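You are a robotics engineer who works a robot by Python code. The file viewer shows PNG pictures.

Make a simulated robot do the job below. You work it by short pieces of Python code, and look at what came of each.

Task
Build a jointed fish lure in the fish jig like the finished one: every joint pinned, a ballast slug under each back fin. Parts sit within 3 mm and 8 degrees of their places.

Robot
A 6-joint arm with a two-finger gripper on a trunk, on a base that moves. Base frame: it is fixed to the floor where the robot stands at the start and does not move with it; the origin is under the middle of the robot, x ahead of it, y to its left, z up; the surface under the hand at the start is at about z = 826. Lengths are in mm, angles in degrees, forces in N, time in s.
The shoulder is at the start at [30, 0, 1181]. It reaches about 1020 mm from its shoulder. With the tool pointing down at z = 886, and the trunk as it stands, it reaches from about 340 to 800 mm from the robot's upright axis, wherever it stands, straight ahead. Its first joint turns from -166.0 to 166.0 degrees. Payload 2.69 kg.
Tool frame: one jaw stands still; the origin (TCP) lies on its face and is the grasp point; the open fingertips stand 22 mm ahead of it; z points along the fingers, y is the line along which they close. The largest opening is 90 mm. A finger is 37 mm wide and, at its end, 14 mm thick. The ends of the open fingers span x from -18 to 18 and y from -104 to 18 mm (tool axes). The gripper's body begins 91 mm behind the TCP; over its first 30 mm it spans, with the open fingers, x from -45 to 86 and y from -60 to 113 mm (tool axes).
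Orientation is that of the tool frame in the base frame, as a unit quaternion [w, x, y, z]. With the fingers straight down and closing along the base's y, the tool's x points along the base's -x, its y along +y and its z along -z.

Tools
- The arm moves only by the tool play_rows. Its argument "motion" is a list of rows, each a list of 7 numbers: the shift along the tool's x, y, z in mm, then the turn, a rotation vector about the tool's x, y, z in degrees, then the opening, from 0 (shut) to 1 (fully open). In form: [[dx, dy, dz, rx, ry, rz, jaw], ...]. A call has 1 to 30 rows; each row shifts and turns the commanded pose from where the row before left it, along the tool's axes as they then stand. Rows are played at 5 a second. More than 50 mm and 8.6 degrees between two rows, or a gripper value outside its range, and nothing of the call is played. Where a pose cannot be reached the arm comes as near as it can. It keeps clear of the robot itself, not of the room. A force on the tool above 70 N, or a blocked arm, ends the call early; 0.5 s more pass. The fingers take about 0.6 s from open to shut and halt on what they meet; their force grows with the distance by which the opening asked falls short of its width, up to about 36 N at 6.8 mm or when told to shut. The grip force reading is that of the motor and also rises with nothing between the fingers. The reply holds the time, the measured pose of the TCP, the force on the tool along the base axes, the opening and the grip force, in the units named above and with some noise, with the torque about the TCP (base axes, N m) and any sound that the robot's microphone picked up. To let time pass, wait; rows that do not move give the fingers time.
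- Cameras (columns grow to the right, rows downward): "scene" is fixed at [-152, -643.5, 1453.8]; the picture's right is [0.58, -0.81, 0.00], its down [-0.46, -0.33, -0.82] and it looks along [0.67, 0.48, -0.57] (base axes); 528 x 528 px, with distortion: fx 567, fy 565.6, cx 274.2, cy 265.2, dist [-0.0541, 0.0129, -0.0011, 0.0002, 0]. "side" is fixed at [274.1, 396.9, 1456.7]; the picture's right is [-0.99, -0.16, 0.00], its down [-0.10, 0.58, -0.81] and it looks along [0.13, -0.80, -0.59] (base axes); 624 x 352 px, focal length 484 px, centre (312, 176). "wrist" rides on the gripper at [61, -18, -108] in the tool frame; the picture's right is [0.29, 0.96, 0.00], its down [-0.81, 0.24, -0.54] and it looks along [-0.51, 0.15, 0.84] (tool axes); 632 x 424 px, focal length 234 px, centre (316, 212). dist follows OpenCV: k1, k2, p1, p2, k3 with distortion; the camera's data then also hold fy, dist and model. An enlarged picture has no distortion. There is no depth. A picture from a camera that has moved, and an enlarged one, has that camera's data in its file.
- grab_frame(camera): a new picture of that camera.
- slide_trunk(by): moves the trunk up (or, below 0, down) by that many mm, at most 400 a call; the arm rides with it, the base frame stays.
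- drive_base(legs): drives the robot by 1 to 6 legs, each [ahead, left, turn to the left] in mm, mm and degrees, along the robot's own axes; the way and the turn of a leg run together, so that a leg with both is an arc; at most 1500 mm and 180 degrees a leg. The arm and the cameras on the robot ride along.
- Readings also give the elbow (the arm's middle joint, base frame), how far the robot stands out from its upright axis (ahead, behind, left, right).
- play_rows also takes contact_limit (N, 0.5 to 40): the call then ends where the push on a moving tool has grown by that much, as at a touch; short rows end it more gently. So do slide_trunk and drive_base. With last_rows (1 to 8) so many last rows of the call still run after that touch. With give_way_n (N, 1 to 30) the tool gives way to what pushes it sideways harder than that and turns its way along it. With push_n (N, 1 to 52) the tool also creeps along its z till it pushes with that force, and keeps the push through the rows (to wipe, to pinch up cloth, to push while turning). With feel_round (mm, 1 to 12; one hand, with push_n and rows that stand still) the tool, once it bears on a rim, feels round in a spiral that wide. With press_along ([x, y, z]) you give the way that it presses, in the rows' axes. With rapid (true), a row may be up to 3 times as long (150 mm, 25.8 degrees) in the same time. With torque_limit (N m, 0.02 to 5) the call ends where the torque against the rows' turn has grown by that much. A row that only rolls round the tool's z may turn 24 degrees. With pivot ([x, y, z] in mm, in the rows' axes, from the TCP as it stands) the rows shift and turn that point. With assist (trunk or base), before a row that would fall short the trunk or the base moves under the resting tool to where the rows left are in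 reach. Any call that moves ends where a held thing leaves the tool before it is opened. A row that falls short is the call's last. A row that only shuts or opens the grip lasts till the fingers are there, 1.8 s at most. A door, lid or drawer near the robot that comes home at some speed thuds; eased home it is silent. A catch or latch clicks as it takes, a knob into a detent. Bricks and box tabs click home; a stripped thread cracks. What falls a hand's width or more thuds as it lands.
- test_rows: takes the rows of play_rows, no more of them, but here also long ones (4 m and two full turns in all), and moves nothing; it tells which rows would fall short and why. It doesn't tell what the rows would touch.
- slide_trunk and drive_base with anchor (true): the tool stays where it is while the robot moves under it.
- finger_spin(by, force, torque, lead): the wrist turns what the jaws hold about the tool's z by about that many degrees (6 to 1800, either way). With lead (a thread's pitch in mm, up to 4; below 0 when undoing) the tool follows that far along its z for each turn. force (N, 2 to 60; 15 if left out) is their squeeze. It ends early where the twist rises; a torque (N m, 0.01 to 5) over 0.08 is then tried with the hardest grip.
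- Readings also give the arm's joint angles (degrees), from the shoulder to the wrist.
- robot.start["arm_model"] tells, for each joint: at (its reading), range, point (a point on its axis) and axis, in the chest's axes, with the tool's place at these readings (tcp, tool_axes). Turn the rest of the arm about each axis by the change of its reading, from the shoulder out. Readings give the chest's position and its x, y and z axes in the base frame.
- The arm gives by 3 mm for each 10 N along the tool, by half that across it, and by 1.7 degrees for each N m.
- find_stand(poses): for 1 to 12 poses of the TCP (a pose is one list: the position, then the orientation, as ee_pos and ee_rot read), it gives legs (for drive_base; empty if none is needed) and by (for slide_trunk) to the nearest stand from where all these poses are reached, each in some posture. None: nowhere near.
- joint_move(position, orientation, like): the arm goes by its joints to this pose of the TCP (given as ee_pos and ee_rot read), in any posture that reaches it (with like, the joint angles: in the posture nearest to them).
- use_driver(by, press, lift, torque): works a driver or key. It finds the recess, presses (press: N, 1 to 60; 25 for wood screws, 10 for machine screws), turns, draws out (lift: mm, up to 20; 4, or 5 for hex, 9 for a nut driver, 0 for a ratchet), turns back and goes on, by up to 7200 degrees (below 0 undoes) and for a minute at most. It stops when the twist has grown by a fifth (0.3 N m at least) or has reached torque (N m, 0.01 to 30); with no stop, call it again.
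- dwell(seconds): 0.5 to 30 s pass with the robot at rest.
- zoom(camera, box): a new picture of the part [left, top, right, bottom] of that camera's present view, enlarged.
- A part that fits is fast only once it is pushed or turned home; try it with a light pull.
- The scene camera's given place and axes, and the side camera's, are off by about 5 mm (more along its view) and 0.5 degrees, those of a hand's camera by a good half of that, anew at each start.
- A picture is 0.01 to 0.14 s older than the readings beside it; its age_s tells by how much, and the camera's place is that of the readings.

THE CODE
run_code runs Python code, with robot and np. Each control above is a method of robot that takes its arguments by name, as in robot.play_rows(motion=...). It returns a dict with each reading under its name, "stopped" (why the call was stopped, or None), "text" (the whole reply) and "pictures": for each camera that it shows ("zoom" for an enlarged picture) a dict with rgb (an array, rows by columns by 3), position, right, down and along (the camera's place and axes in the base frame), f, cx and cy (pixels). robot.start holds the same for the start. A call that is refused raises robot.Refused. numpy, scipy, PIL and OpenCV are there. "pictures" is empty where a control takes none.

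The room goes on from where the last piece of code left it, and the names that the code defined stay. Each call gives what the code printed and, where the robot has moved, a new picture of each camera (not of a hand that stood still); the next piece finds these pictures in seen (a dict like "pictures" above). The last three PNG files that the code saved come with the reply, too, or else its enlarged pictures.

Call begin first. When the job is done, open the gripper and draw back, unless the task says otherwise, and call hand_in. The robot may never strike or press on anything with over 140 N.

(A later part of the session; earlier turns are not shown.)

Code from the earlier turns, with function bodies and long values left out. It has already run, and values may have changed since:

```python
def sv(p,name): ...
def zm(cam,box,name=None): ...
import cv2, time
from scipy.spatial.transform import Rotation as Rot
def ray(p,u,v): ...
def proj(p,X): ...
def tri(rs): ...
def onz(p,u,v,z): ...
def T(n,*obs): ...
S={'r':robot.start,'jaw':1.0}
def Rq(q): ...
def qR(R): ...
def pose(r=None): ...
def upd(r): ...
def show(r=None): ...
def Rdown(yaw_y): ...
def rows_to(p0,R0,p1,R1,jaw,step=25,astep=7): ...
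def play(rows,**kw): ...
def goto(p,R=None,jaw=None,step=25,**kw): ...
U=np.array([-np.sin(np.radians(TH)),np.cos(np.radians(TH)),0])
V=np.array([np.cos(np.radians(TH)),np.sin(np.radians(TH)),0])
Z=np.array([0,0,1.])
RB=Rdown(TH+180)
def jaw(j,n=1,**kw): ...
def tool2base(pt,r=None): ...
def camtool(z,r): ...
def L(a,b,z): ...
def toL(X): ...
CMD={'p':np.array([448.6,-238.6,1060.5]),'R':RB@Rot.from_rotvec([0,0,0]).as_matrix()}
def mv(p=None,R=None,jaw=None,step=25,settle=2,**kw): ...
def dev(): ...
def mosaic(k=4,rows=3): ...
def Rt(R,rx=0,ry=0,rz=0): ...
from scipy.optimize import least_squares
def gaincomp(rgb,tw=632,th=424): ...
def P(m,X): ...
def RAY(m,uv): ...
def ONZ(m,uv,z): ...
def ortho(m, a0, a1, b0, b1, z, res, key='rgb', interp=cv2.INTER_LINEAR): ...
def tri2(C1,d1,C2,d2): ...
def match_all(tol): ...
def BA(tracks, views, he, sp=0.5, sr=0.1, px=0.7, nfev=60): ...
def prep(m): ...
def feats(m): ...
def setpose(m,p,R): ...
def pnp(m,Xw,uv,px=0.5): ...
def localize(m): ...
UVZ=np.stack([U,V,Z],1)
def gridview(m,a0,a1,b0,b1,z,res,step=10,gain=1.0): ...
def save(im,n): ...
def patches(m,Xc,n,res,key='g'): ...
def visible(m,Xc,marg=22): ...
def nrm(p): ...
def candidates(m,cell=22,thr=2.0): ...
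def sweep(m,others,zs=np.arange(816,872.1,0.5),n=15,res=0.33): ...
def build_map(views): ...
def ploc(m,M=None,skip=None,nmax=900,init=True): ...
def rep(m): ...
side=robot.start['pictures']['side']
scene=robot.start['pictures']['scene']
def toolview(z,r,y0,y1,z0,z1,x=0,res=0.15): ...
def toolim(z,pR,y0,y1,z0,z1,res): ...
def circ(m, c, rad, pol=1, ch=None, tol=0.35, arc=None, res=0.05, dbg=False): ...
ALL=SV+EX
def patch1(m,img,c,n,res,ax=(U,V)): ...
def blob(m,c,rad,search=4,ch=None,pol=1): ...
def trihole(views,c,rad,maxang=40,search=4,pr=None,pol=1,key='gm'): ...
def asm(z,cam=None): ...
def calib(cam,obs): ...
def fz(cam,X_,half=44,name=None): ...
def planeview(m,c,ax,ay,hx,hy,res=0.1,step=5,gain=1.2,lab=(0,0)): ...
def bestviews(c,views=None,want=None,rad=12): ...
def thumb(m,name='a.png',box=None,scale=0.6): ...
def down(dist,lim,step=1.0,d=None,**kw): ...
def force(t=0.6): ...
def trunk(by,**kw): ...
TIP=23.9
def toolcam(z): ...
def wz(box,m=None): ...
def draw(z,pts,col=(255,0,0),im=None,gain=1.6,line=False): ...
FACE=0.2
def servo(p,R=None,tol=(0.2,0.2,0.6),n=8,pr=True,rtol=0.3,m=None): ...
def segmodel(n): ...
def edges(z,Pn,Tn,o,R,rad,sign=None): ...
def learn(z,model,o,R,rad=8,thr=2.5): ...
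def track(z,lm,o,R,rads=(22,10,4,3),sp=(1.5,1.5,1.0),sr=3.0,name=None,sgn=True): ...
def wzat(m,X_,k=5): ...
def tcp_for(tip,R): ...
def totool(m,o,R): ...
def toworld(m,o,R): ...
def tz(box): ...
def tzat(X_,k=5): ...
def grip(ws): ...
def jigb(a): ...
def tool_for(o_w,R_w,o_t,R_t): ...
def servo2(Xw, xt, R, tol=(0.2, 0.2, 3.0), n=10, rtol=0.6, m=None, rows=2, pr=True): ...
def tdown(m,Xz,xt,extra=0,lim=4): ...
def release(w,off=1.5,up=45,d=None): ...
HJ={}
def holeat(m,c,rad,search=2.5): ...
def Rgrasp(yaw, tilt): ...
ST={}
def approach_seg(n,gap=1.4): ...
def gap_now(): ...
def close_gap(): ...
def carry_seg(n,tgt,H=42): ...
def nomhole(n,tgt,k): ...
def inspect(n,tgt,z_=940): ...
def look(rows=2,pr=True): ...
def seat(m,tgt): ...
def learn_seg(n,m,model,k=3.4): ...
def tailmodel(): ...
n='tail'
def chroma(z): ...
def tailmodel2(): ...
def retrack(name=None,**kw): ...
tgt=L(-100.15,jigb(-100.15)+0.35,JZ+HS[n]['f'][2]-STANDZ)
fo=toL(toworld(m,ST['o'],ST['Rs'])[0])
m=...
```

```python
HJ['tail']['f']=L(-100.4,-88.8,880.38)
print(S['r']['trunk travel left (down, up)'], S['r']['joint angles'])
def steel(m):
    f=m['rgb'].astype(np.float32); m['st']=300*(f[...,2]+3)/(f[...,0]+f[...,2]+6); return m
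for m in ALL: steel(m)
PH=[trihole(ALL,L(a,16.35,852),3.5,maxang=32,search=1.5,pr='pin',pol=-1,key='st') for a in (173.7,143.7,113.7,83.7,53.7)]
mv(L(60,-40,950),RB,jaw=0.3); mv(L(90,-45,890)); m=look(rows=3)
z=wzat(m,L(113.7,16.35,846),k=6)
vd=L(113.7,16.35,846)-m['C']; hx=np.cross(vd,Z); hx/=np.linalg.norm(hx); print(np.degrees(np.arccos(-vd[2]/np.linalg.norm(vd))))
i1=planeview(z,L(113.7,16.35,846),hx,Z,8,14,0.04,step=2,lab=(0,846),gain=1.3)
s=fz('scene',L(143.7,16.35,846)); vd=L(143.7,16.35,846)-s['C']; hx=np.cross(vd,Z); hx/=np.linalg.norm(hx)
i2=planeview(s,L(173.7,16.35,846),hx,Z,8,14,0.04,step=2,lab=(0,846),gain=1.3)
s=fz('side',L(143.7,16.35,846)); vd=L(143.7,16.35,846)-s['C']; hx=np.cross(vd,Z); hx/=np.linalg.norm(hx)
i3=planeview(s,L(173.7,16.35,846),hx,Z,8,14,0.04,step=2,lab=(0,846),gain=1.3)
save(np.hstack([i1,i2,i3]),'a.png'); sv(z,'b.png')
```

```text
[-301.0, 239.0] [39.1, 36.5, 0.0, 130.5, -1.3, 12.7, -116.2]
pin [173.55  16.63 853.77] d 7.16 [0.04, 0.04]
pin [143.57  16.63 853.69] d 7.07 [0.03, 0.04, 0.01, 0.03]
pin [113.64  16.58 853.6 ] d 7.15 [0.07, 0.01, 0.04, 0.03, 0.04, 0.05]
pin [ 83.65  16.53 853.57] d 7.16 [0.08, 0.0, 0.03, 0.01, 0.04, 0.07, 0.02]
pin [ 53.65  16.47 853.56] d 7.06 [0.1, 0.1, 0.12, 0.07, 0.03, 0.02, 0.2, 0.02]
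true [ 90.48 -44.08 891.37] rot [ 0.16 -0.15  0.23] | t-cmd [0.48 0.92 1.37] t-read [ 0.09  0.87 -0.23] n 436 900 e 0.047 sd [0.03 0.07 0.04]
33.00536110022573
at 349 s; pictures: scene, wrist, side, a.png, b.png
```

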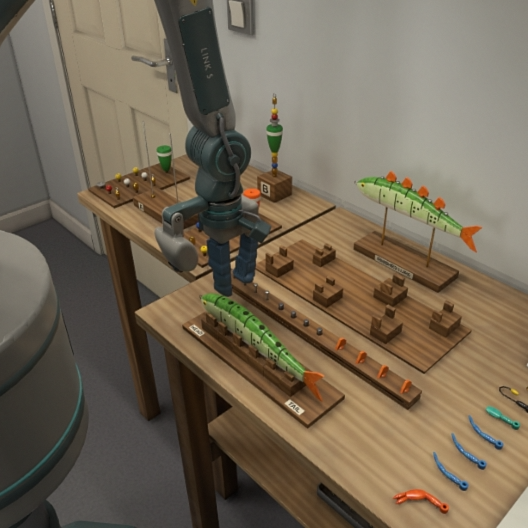

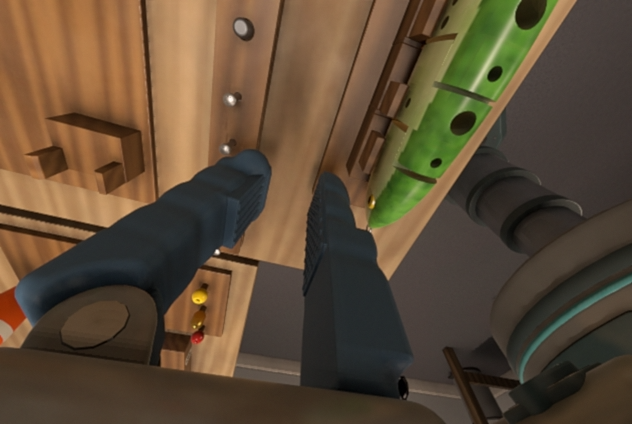

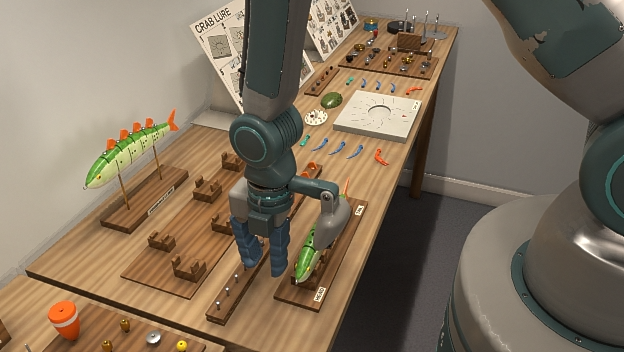

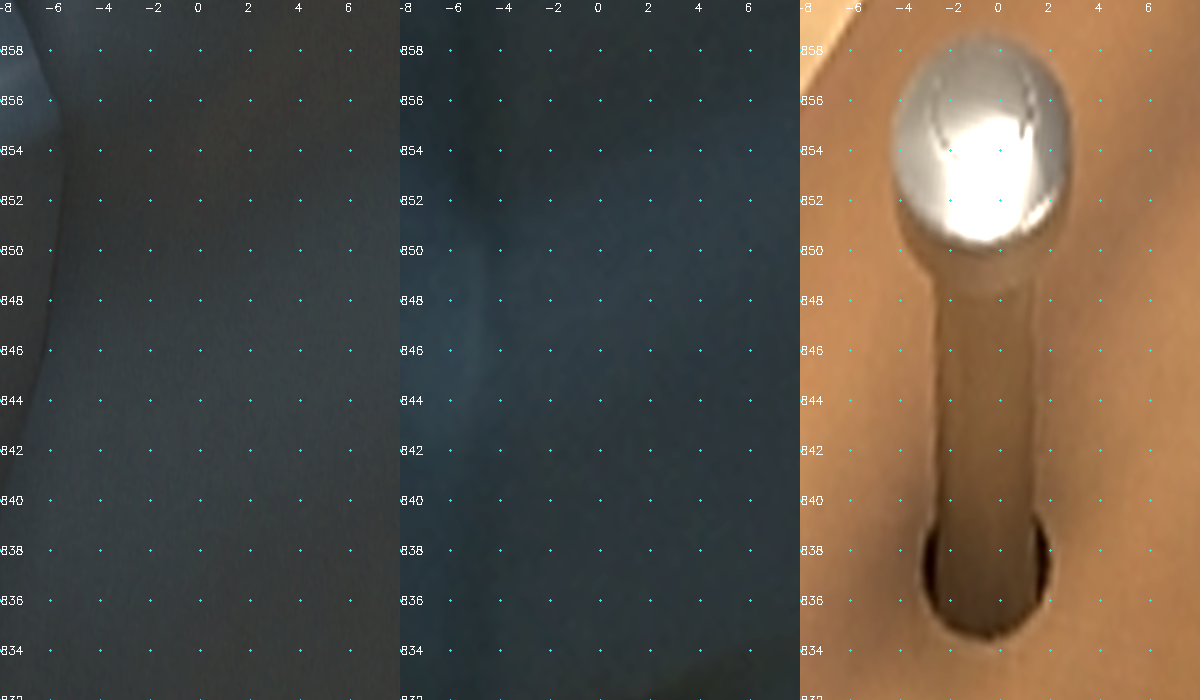

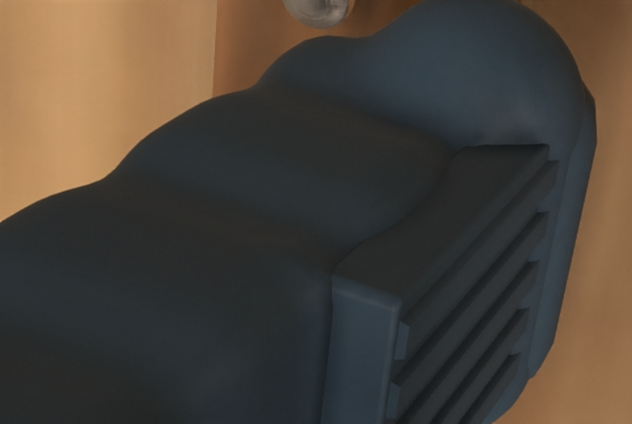

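```python
mv(L(110,-30,1090),jaw=16/90); trunk(-120); show(); print(S['r']['joint angles'],S['r']['trunk travel left (down, up)'])
STRIPZ=836.6
def approach_pin(k,phi=4,x0=0.0,gap=1.2,R=None):
    R=Rgrasp(0,phi) if R is None else R; c=PH[k]; yh=R[:,1]*[1,1,0]; yh/=np.linalg.norm(yh); t=np.radians(phi)
    s=(c[2]-STRIPZ-0.6)/np.cos(t); xt=np.array([x0,FACE,TIP-s]); Xw=c+yh*(3.55+gap); p=Xw-R@xt
    ST.update(xt=xt,R=R,yh=yh,c=c,Xw=Xw)
    c0=CMD['p'].copy(); zt=max(c0[2],950); mv(np.array([c0[0],c0[1],zt])); mv(np.array([p[0],p[1],zt]),R,jaw=16/90); mv(p+Z*26)
    m=servo2(Xw+Z*26,xt,R,tol=(0.7,0.4,3))
    tdown(m,Xw[2],xt,extra=-0.6); m=look(); print('F',force(),'tip above strip %.2f'%((m['p']+m['R']@[0,FACE,TIP])[2]-STRIPZ))
    return m
m=approach_pin(0)
z=steel(wzat(m,PH[0],k=6)); b,r_,e=circ(z,PH[0],3.55,pol=0,ch=z['g']); print((b-PH[0])@UVZ,r_,e); print('head in tool',m['R'].T@(PH[0]-m['p']))
th=np.linspace(0,2*np.pi,40); save(cv2.resize(draw(z,PH[0]+3.55*(np.cos(th)[:,None]*U+np.sin(th)[:,None]*V),gain=1.2),None,fx=1.5,fy=1.5),'a.png')
fz('side',PH[0],name='b.png');
```

```text
t 353.6 p [ 440.4 -124.1  970.4] z [0.0031, 0.0025, -1.0] yaw_y 168.23 F [0.6, 0.6, 0.5] T [-0.04, 0.01, 0.03] w 15.8 g 0.0 stop None
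[17.0, 18.9, 0.0, 123.9, 0.3, 36.9, -95.5] [-181.0, 359.0]
  servo 0 err [-0.1   2.53 -0.59] rot [-0.16  0.05  0.06] n 252
  servo 1 err [ 0.03  0.02 -0.31] rot [-0.12  0.04  0.07] n 253
true [173.58  12.94 861.49] rot [ 0.08 -0.04  0.03] | t-cmd [0.07 0.39 0.15] t-read [ 0.5  -0.01 -0.51] n 181 448 e 0.087 sd [0.04 0.06 0.06]
F [ 0.76 -0.26  0.  ] tip above strip 1.06
[ 0.06 -0.09  0.  ] 3.50408264615252 0.049282717390603664
head in tool [ 0.05 -4.2   7.46]
at 361 s; pictures: scene, wrist, side, a.png, b.png
```

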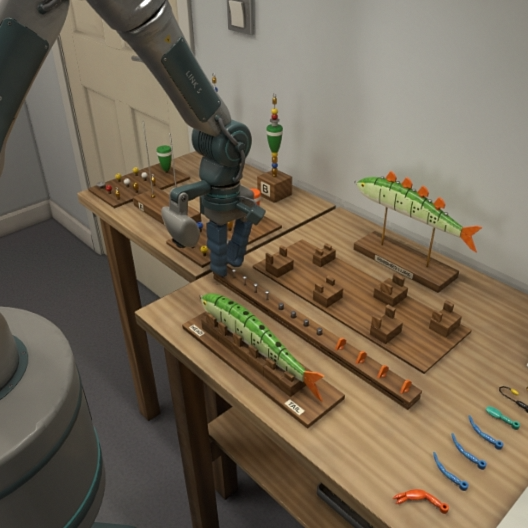

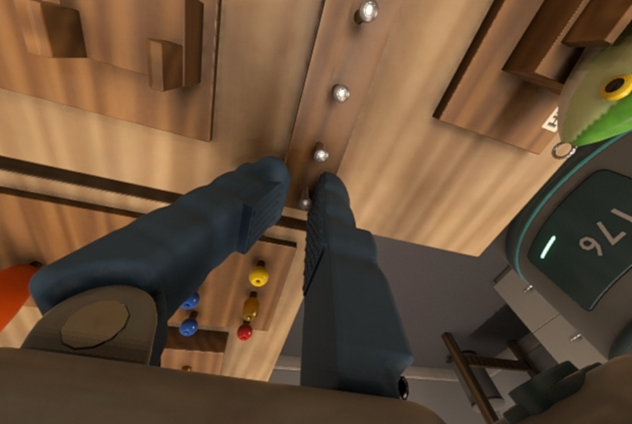

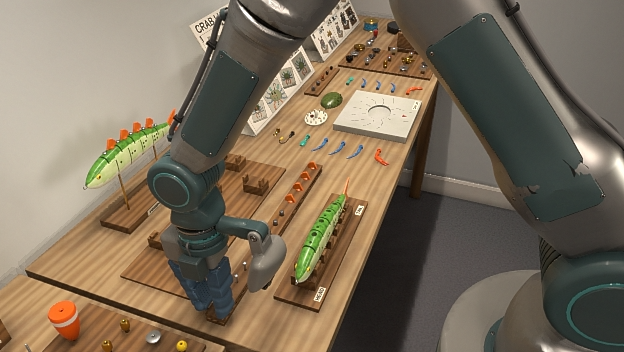

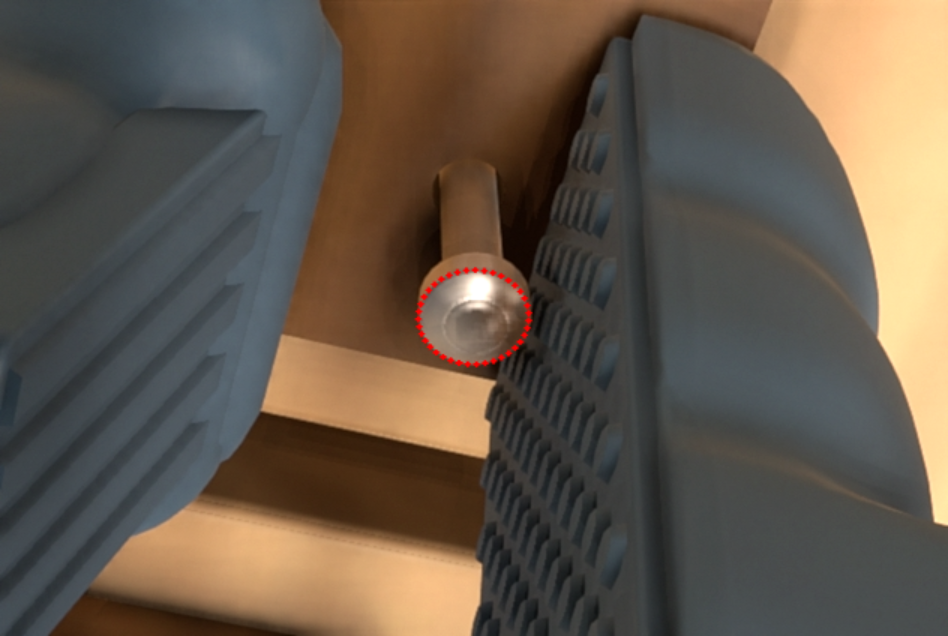

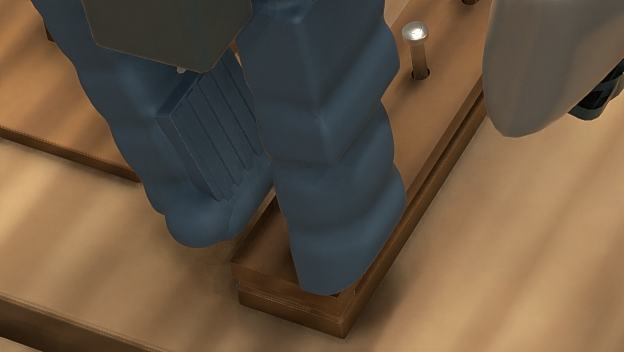

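```python
def snug(c,rad,goal=0.25,tipgoal=0.25,n=5):
    for i in range(n):
        m=look(pr=False); ct=m['R'].T@(c-m['p']); gp=FACE-ct[1]-rad; tp=(m['p']+m['R']@[0,FACE,TIP])[2]-STRIPZ
        print('  gap %.2f tip %.2f x %.2f'%(gp,tp,ct[0]),force())
        if -0.25<gp<goal+0.3 and tp<tipgoal+0.45: break
        if i<n-1: mv(CMD['p']-ST['yh']*(gp-goal)*0.8-Z*(tp-tipgoal)*0.8)
    return m,ct
m,ct=snug(PH[0],3.55)
zc=np.array([0,-4,18.]); z0=tzat(zc,k=6)
grip([12,8.5,5.0]); z1=tzat(zc,k=6)
trunk(5); show(); z2=tzat(zc,k=6)
save(np.hstack([np.clip(z['rgb']*1.3,0,255).astype(np.uint8)[:,100:530] for z in (z0,z1,z2)]),'a.png')
```

```text
gap 0.86 tip 1.06 x 0.07 [-0.02  0.41  0.3 ]
  gap 0.62 tip 0.81 x 0.67 [-0.63 -0.59  0.5 ]
  gap 0.61 tip 0.84 x 0.60 [-1.   -0.41 -0.3 ]
  gap 0.45 tip -0.12 x 1.02 [-0.86  0.28  1.8 ]
  grip w 7.3 g 31.0 F [ 0.47 -0.71  0.8 ]
t 368.9 p [496.6 -72.3 863.9] z [-0.0688, 0.0082, -0.9976] yaw_y 168.78 F [-0.3, -0.3, -0.4] T [0.0, -0.01, 0.0] w 7.3 g 30.8 stop None
at 369 s; pictures: scene, wrist, side, a.png
```

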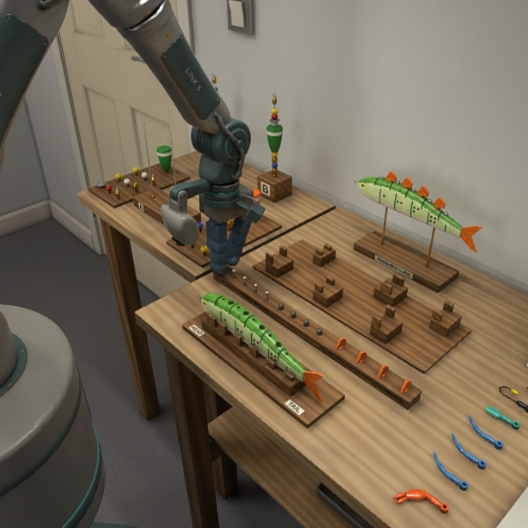

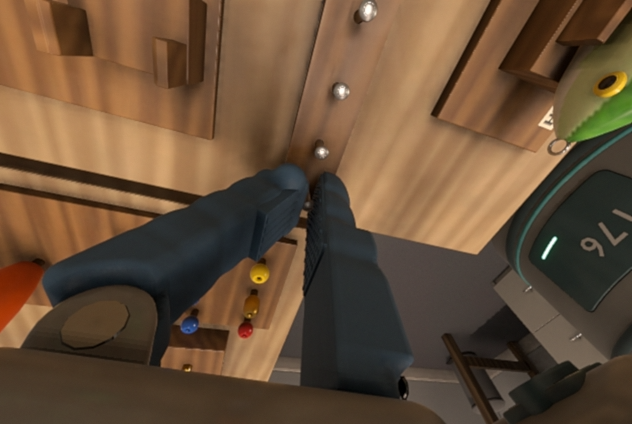

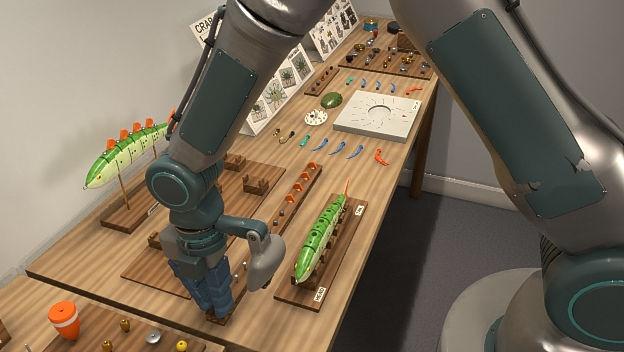

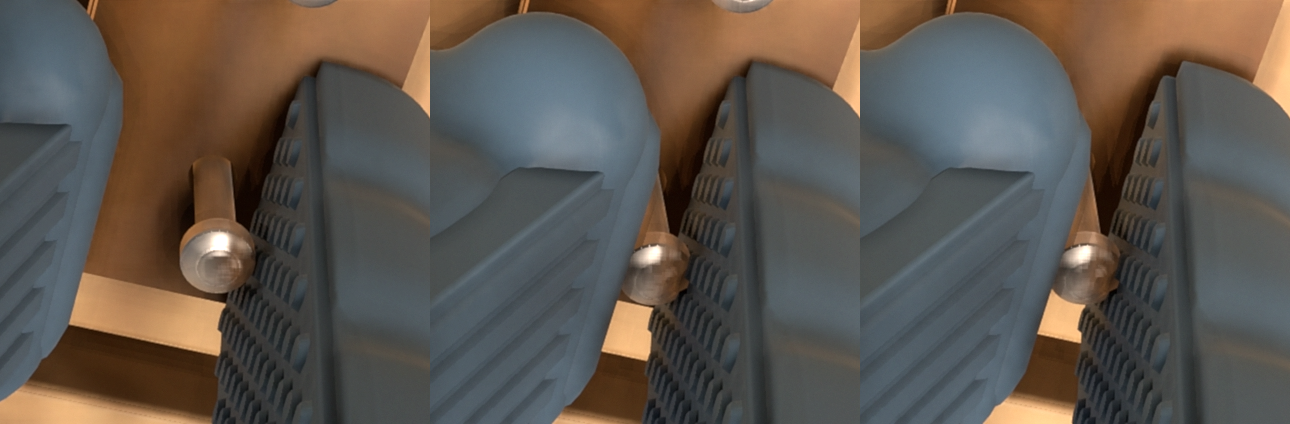

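```python
print(S['jaw']*90); show()
r=trunk(30,contact_limit=5); show()
m=look()
z3=tzat(zc,k=6); hd=m['p']+m['R']@np.array([0,-3.4,20.])
s1=fz('side',hd); s2=fz('scene',hd)
save(np.clip(z3['rgb']*1.4,0,255).astype(np.uint8),'a.png'); sv(s1,'b.png'); sv(s2,'c.png')
```

```text
5.0
t 368.9 p [496.6 -72.3 863.9] z [-0.0688, 0.0082, -0.9976] yaw_y 168.78 F [-0.3, -0.3, -0.4] T [0.0, -0.01, 0.0] w 7.3 g 30.8 stop None
t 371.4 p [498.8 -72.7 893.4] z [-0.0688, 0.0082, -0.9976] yaw_y 168.71 F [-0.1, 0.5, 0.1] T [-0.03, -0.04, 0.0] w 7.3 g 30.4 stop None
true [174.42  13.76 894.33] rot [-0.05  0.38 -0.06] | t-cmd [-0.13  0.5  -0.98] t-read [ 0.78 -1.01  0.93] n 292 641 e 0.066 sd [0.04 0.07 0.06]
at 371 s; pictures: scene, wrist, side, a.png, b.png, c.png
```

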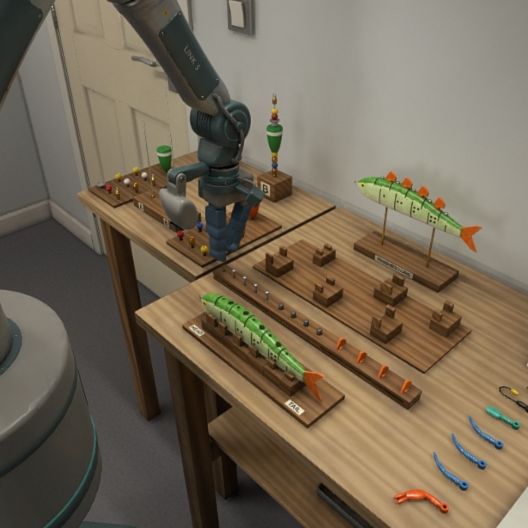

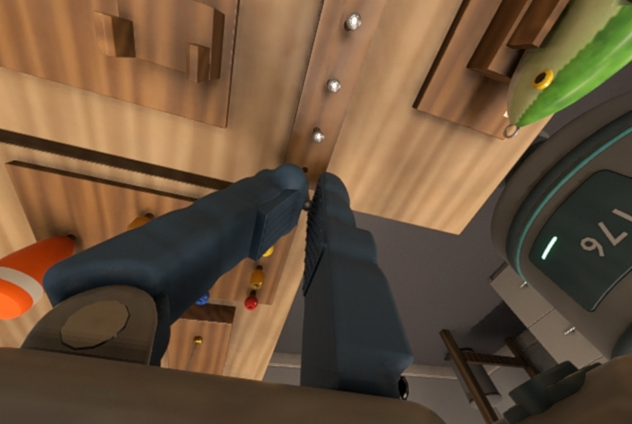

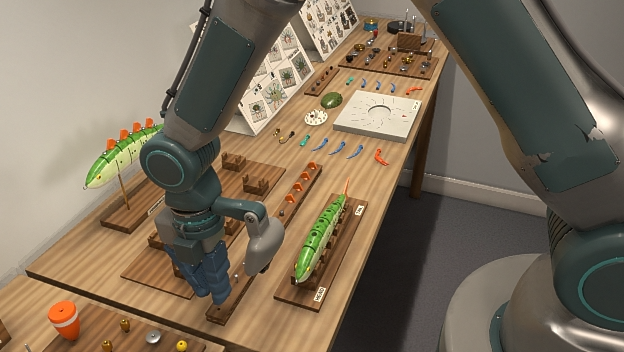

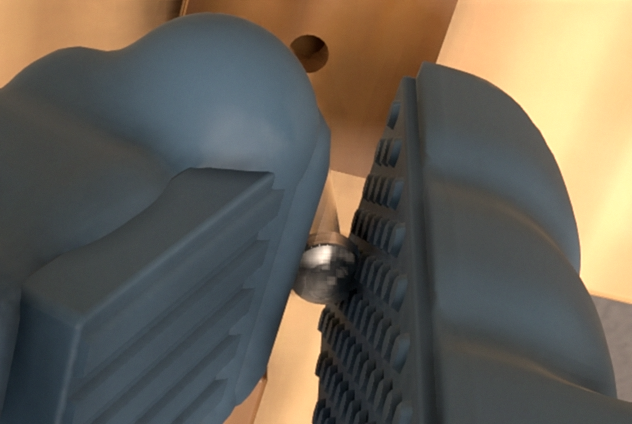

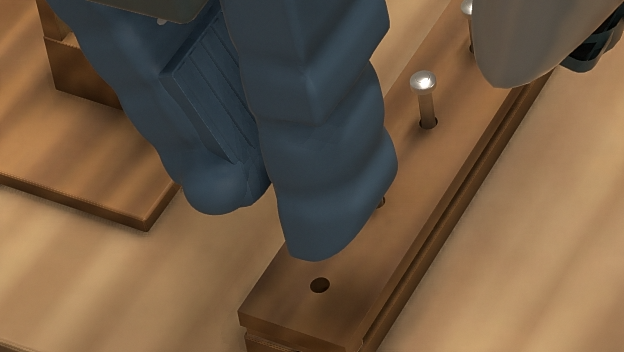

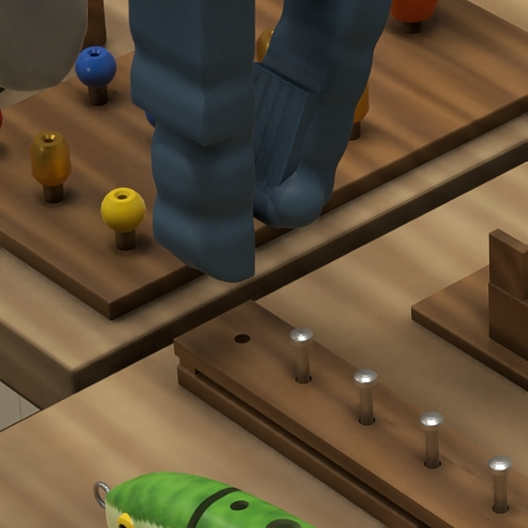

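```python
mv(L(150,0,1040))
pp3=np.array([480,-110,1060.])
xd=pp3-side['position'];xd/=np.linalg.norm(xd); zd=-Z-(-Z@xd)*xd; zd/=np.linalg.norm(zd)
Rp3=np.stack([xd,np.cross(zd,xd),zd],1)
print(robot.test_rows(motion=rows_to(CMD['p'],CMD['R'],pp3,Rp3,S['jaw']))['text'])
r=mv(pp3,Rp3); show()
q=proj(side,tool2base([0,-5,15]))[0]; z=zm('side',[q[0]-52,q[1]-29,q[0]+52,q[1]+29])
i1=toolview(z,pose(),-30,20,-10,50,res=0.08)
Rp4=Rt(Rp3,rz=90); r=mv(pp3,Rp4); show()
q=proj(side,tool2base([0,-5,15]))[0]; z=zm('side',[q[0]-52,q[1]-29,q[0]+52,q[1]+29])
p_,R_=pose(); i2=toolview(z,(p_,np.stack([R_[:,1],-R_[:,0],R_[:,2]],1)),-25,25,-10,50,res=0.08)
save(np.hstack([i1,i2]),'a.png')
q=proj(scene,tool2base([0,-5,15]))[0]; zm('scene',[q[0]-44,q[1]-44,q[0]+44,q[1]+44],'b.png')
z4=tzat(zc,k=6); save(np.clip(z4['rgb']*1.4,0,255).astype(np.uint8),'c.png')
```

```text
every row is in reach
t 375.5 p [ 480.3 -112.4 1059.5] z [-0.2202, 0.545, -0.809] yaw_y -158.34 F [0.0, -0.4, -0.8] T [-0.02, -0.01, -0.01] w 7.3 g 30.8 stop None
t 378.6 p [ 479.7 -110.2 1060.4] z [-0.224, 0.5431, -0.8092] yaw_y 112.43 F [-0.2, -0.3, -0.8] T [-0.01, 0.0, -0.02] w 7.3 g 30.6 stop None
at 379 s; pictures: scene, wrist, side, a.png, b.png, c.png
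```

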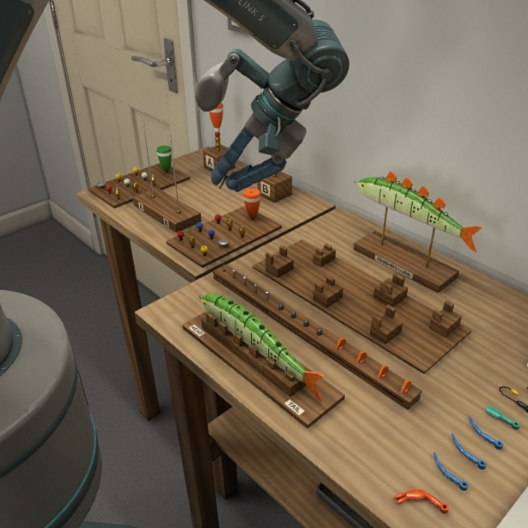

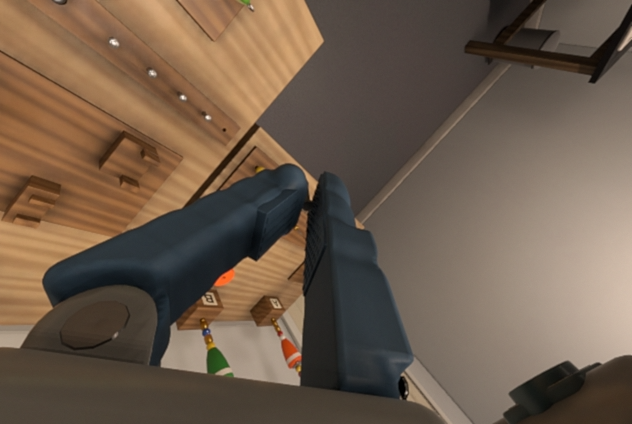

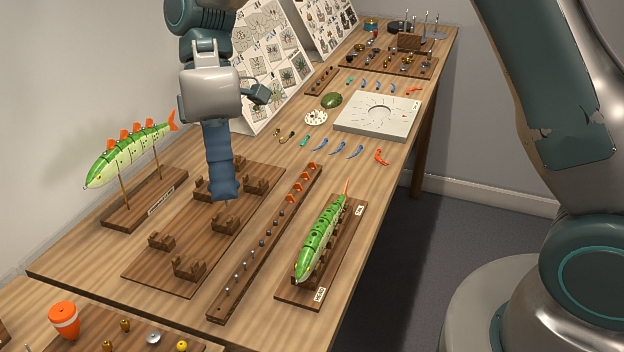

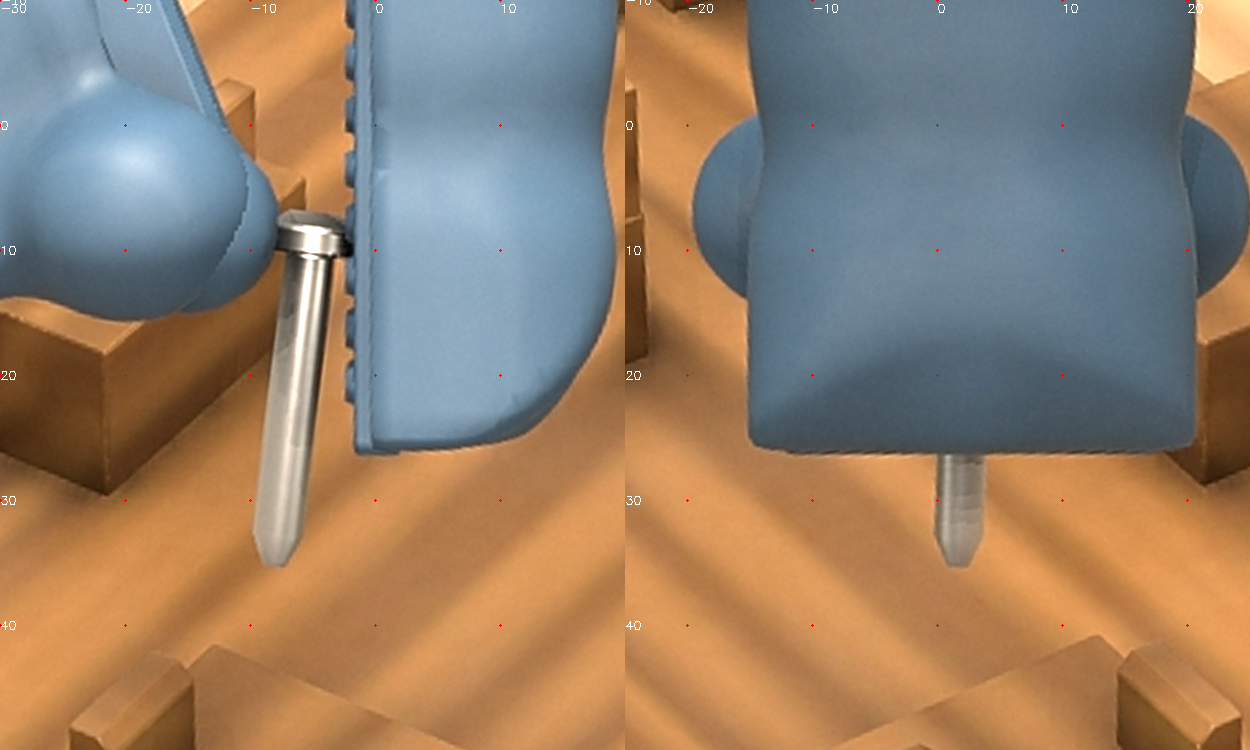

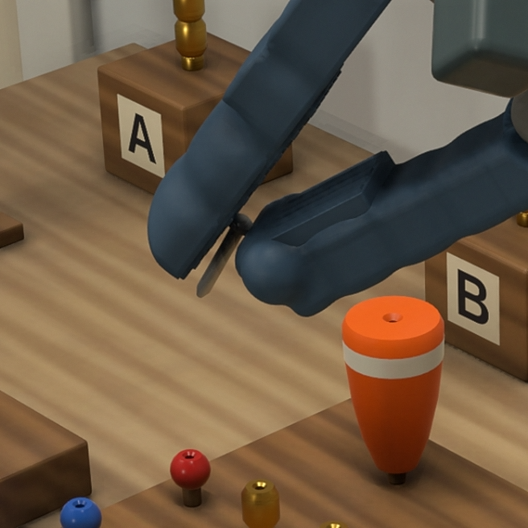

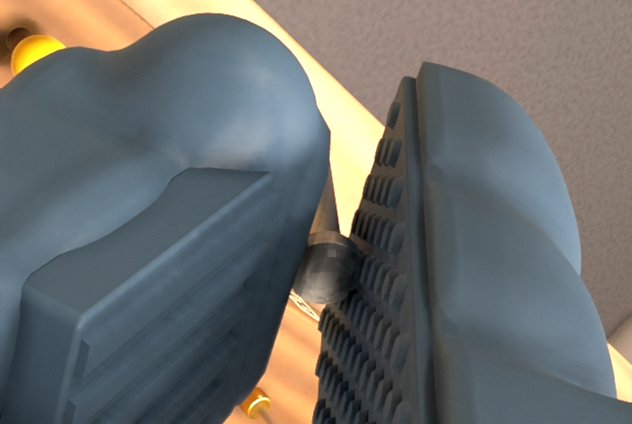

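```python
hq=ONZ(z3,np.array([324.,271.]),6.7); print('head in tool',hq)
def Ralign(d,yaw=168.7):
    d=np.array(d,float);d/=np.linalg.norm(d); ax=np.cross([0,0,1.],d); s=np.linalg.norm(ax)
    return Rdown(yaw)@Rot.from_rotvec(ax/max(s,1e-9)*np.arcsin(s)).as_matrix().T
def green(z):
    f=cv2.GaussianBlur(z['rgb'].astype(np.float32),(0,0),0.8); z['gr']=300*(f[...,1]-0.5*f[...,0]-0.5*f[...,2]*0.3)/(f.sum(2)+60)+0.08*f[...,1]; return z
def rim(m,c,rad,slope=0.0,Rtop=9.0,name=None,tol=1.0):
    # fit the saddle-shaped rim of an upright hole in the fish's back; returns the centre at the height of c
    z=green(wzat(m,c,k=6)); th=np.radians(np.arange(0,360,6.0)); c=np.array(c,float); r0=rad
    for t_ in (tol,0.6,0.35):
        rr=np.arange(rad-t_-0.2,rad+t_+0.2,0.04); x=np.cos(th)[:,None]*rr; y=np.sin(th)[:,None]*rr
        Xr=c+x[...,None]*U+y[...,None]*V+(slope*x-(y*y-r0*r0/2)/(2*Rtop))[...,None]*Z
        uv=P(z,Xr).astype(np.float32); s=cv2.GaussianBlur(cv2.remap(z['gr'],uv[...,0],uv[...,1],cv2.INTER_CUBIC),(0,1),2.0); g=np.gradient(s,axis=1)
        k=g[:,4:-4].argmax(1)+4; st=g[np.arange(len(k)),k]; pts=np.stack([np.cos(th),np.sin(th)],1)*rr[k][:,None]; w=np.clip(st/(np.percentile(st,60)+1e-6),0,1)
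        o=least_squares(lambda q:np.append((np.linalg.norm(pts-q[:2],axis=1)-q[2])*w,2*(q[2]-r0)),[0,0,rad],loss='cauchy',f_scale=0.08)
        c=c+o.x[0]*U+o.x[1]*V; rad=o.x[2]
    if name:
        x=np.cos(th)*rad;y=np.sin(th)*rad; save(draw(z,(c+x[:,None]*U+y[:,None]*V+(slope*x-(y*y-r0*r0/2)/(2*Rtop))[:,None]*Z)[::3],gain=1.3),name)
    return c,rad,float(np.median(np.abs(o.fun[:-1])))
FS={'s1':-0.2,'s2':0.0,'s3':0.17,'s4':0.3,'tail':0.32}
PIN=dict(tip=np.array([0.3,-5.5,33.0]),d=np.array([0.015,-0.115,0.993]))
Rn=Ralign(PIN['d']); f1=HJ['s1']['f']
mv(L(100,-30,1040),Rn); mv(f1+Z*75-Rn@PIN['tip']); mv(f1+Z*48-Rn@PIN['tip'])
m=look(); c,rr,e=rim(m,f1,2.55,FS['s1'],name='a.png'); print('f1',toL(c),toL(f1),rr,e)
c2,rr,e=rim(m,HJ['s1']['B'],4.9,-0.1,name='b.png'); print('B1',toL(c2),toL(HJ['s1']['B']),rr,e)
c3,rr,e=rim(m,HJ['s2']['f'],2.55,0); print('f2',toL(c3),toL(HJ['s2']['f']),rr,e)
print(S['r']['joint angles'])
```

```text
head in tool [-0.05 -2.73  6.7 ]
true [ 43.26 -89.17 982.64] rot [0.09 0.08 0.1 ] | t-cmd [-0.11  0.24  0.28] t-read [ 0.5   0.76 -0.26] n 351 892 e 0.052 sd [0.06 0.14 0.05]
f1 [ 43.45 -87.95 900.94] [ 43.58 -87.74 900.94] 2.3908968750191497 0.01648928214898463
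B1 [ 25.45 -87.89 903.09] [ 25.37 -87.95 903.09] 4.746365207224047 0.029992577437493274
f2 [  7.87 -87.63 904.55] [  7.74 -87.69 904.55] 2.487495856003735 0.009891110271994002
[27.3, 16.8, 0.0, 126.7, -1.5, 42.9, -104.8]
at 383 s; pictures: scene, wrist, side, a.png, b.png
```

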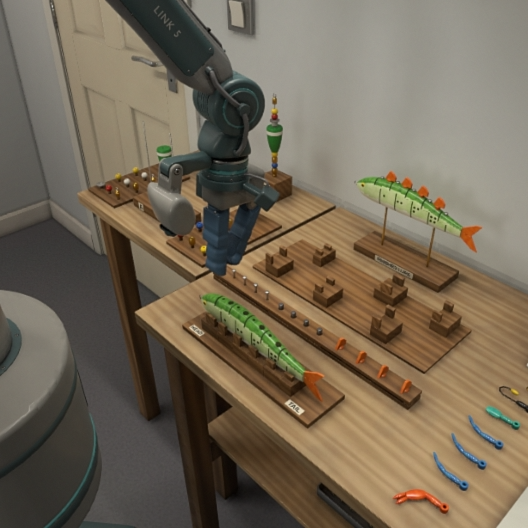

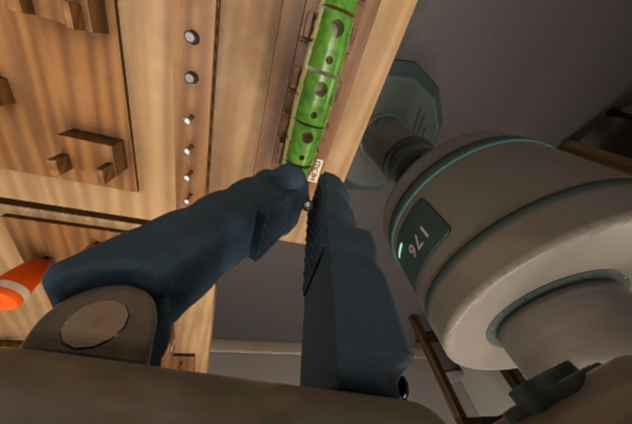

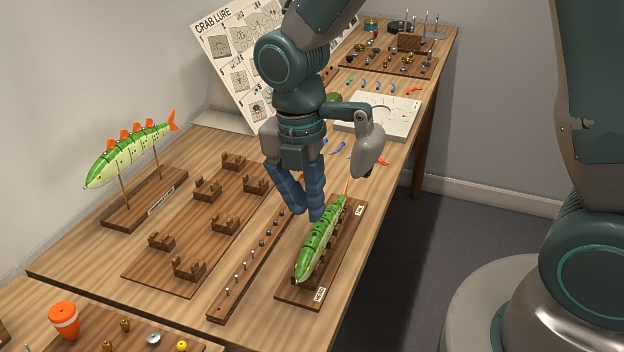

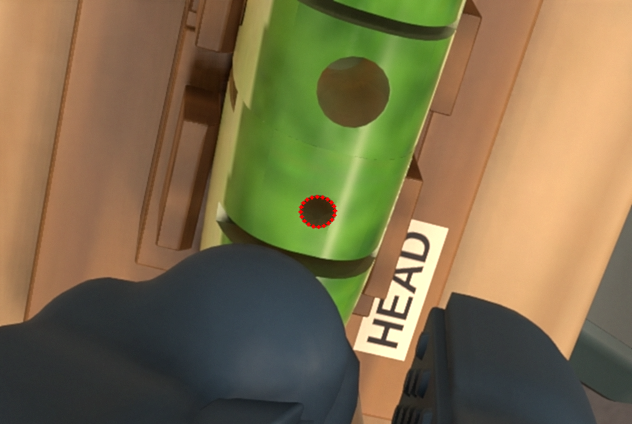

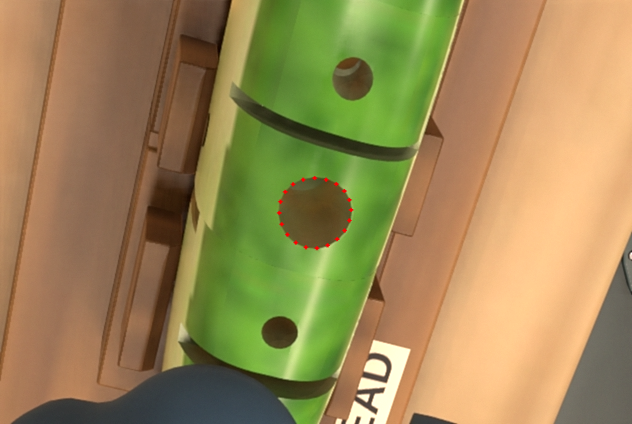

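```python
PIN['tip']=np.array([0.35,-5.65,33.0])
aim=L(43.8,-87.9,900.94)
tdown(m,aim[2]+4,PIN['tip'])
m=servo2(aim+Z*4,PIN['tip'],Rn,tol=(0.25,0.25,1.5),rtol=0.8)
c2,rr,e=rim(m,HJ['s1']['B'],4.9,-0.1); print('B1',toL(c2),rr,e)
za=tzat(zc,k=6)
r=tdown(m,aim[2]-4,PIN['tip'],lim=3); F=force(); m=look(pr=False); print(F,(m['p']+m['R']@PIN['tip']-aim)@UVZ)
zb=tzat(zc,k=6)
save(np.hstack([np.clip(z['rgb']*1.4,0,255).astype(np.uint8)[:,100:530] for z in (za,zb)]),'a.png'); fz('side',aim,name='b.png');
```

```text
servo 0 err [-0.36  0.   -0.53] rot [-0.16 -0.12 -0.09] n 267
  servo 1 err [-0.64 -0.44 -0.25] rot [-0.15 -0.11 -0.09] n 260
  servo 2 err [ 0.84 -0.1  -0.07] rot [-0.14 -0.1  -0.09] n 265
  servo 3 err [-0.19  0.36  0.16] rot [-0.15 -0.11 -0.1 ] n 262
  servo 4 err [ 0.02 -0.14 -0.69] rot [-0.15 -0.09 -0.1 ] n 270
B1 [ 25.54 -88.02 903.09] 4.842897353920023 0.03656782745592045
[-0.04  0.31  0.6 ] [ 0.33  0.13 -4.4 ]
at 391 s; pictures: scene, wrist, side, a.png, b.png
```

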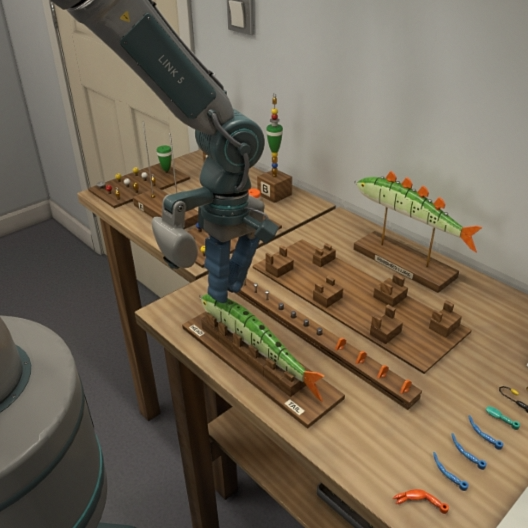

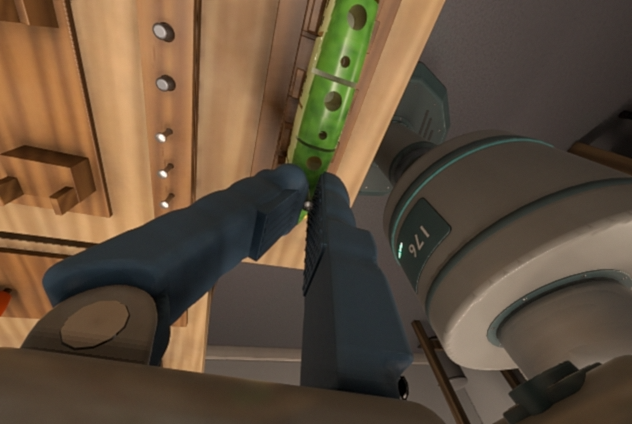

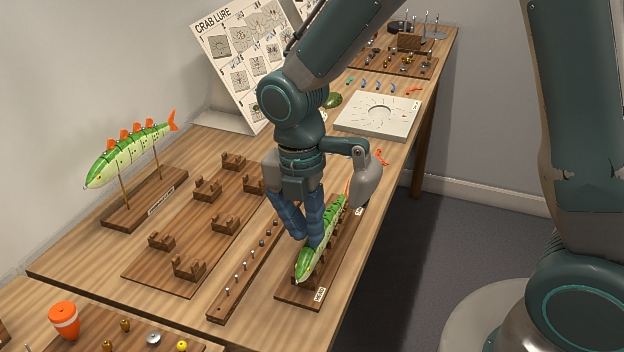

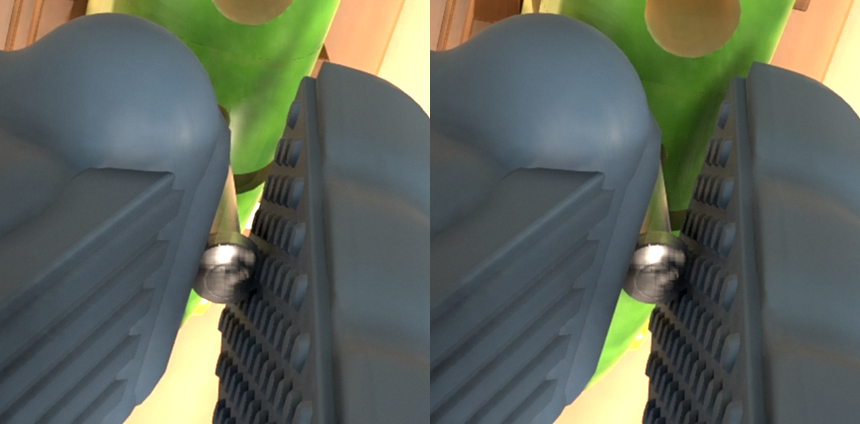

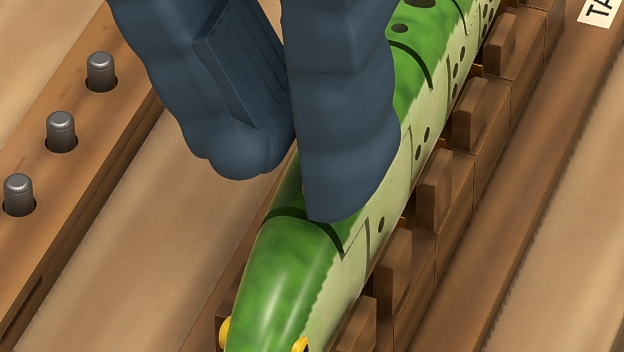

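```python
r=trunk(-4,contact_limit=3); F=force(); m=look(pr=False); print(F,(m['p']+m['R']@PIN['tip']-aim)@UVZ)
zb=tzat(zc,k=6)
r=play([[0,0,0,0,0,0,14/90]]*3); print(r['text'][-300:]); zc_=tzat(zc,k=6)
mv(CMD['p']+CMD['R'][:,1]*1.2+Z*1.5); trunk(22,contact_limit=4); mv(CMD['p']+U*25+Z*5); m=look()
save(np.hstack([np.clip(z['rgb']*1.4,0,255).astype(np.uint8)[:,100:530] for z in (zb,zc_,wzat(m,aim+Z*5,k=6))]),'a.png')
s=fz('scene',aim); save(planeview(s,aim,-U,Z,25,18,0.07,step=2,lab=(0,0)),'b.png')
```

```text
[ 0.35 -0.79  0.3 ] [ 0.26  0.5  -7.89]
8]
joints allow a turn about the tool's z of: [270.0, -60.0]
trunk travel left (down, up): [-133.0, 407.0]
robot x, y, heading: [-2.4, -2.3, 0.3]
stands out: [458.0, 270.0, 270.0, 274.0]
chest position: [3.4, -1.3, 1064.8]
chest axes: [[1.0, 0.0, -0.0021], [0.0, 1.0, 0.0009], [0.0021, -0.0009, 1.0]]
true [ 69.69 -91.04 954.42] rot [-0.11  0.01  0.04] | t-cmd [ 0.74 -0.54 -0.69] t-read [1.08 1.24 0.12] n 261 724 e 0.059 sd [0.07 0.14 0.05]
at 397 s; pictures: scene, wrist, side, a.png, b.png
```

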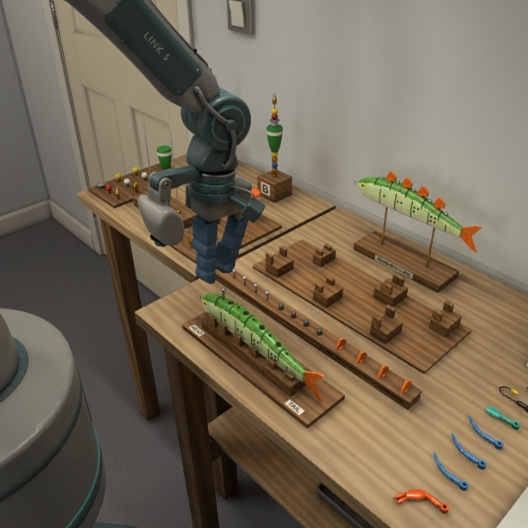

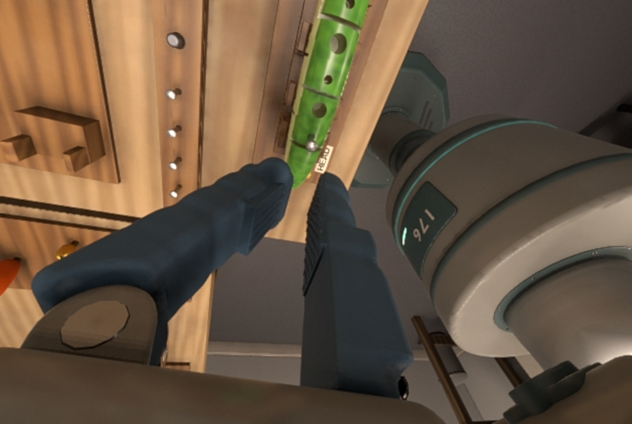

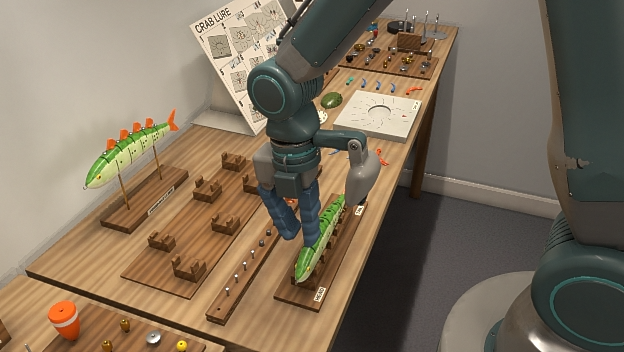

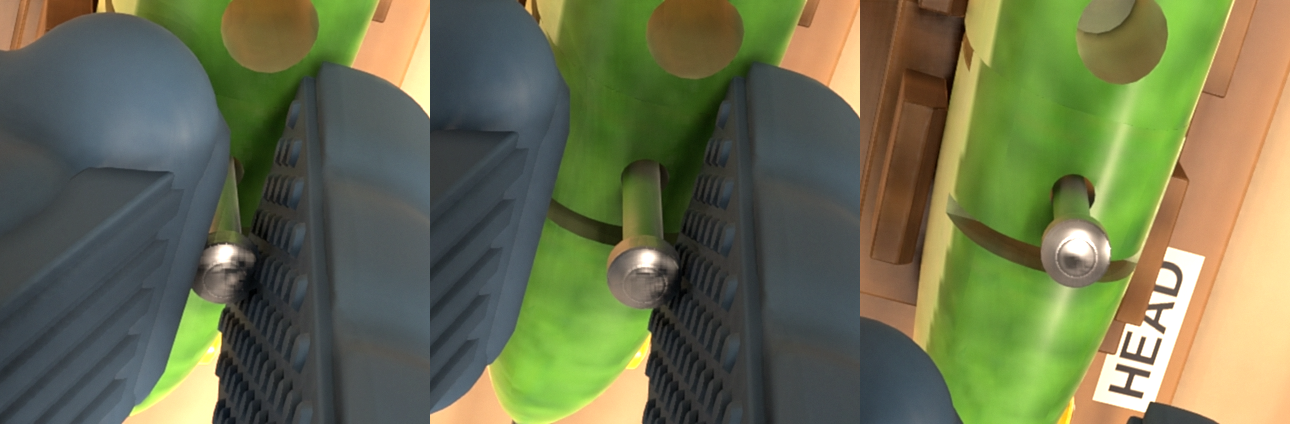

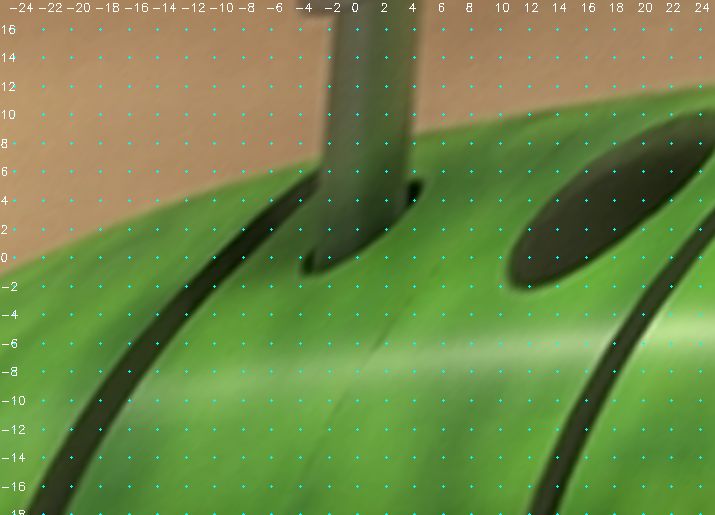

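```python
m1=steel(m); mv(L(100,-100,955),RB,jaw=0); m2=steel(look())
def blue(z):
    f=cv2.GaussianBlur(z['rgb'].astype(np.float32),(0,0),0.8); z['st']=400*(f[...,2]+3)/(f[...,1]+f[...,2]+6); return z
zA=blue(dict(m1)); zB=blue(wzat(m2,aim+Z*18,k=6))
hd=trihole([zA,zB],aim+Z*18.5,3.55,search=2,pol=-1,key='st',pr='head')
print('head above hole',hd[2]-aim[2])
i1=planeview(zB,hd,-U,V,9,9,0.03,step=1,gain=1.2)
s=fz('side',aim); vd=aim-s['C']; hx=np.cross(vd,Z); hx/=np.linalg.norm(hx)
i2=planeview(s,aim+Z*9,hx,Z,10,18,0.06,step=2,lab=(0,9))
s=fz('scene',aim); vd=aim-s['C']; hx=np.cross(vd,Z); hx/=np.linalg.norm(hx)
i3=planeview(s,aim+Z*9,hx,Z,10,18,0.06,step=2,lab=(0,9))
save(np.hstack([i1,i2,i3]),'a.png')
```

```text
true [ 99.87 -98.91 955.79] rot [-0.24 -0.08 -0.06] | t-cmd [-0.13  1.09  0.79] t-read [0.07 0.07 0.89] n 289 696 e 0.079 sd [0.06 0.09 0.05]
head [ 43.7  -86.41 921.03] d 7.30 [0.0, 0.0]
head above hole 20.08659890149943
at 398 s; pictures: scene, wrist, side, a.png
```

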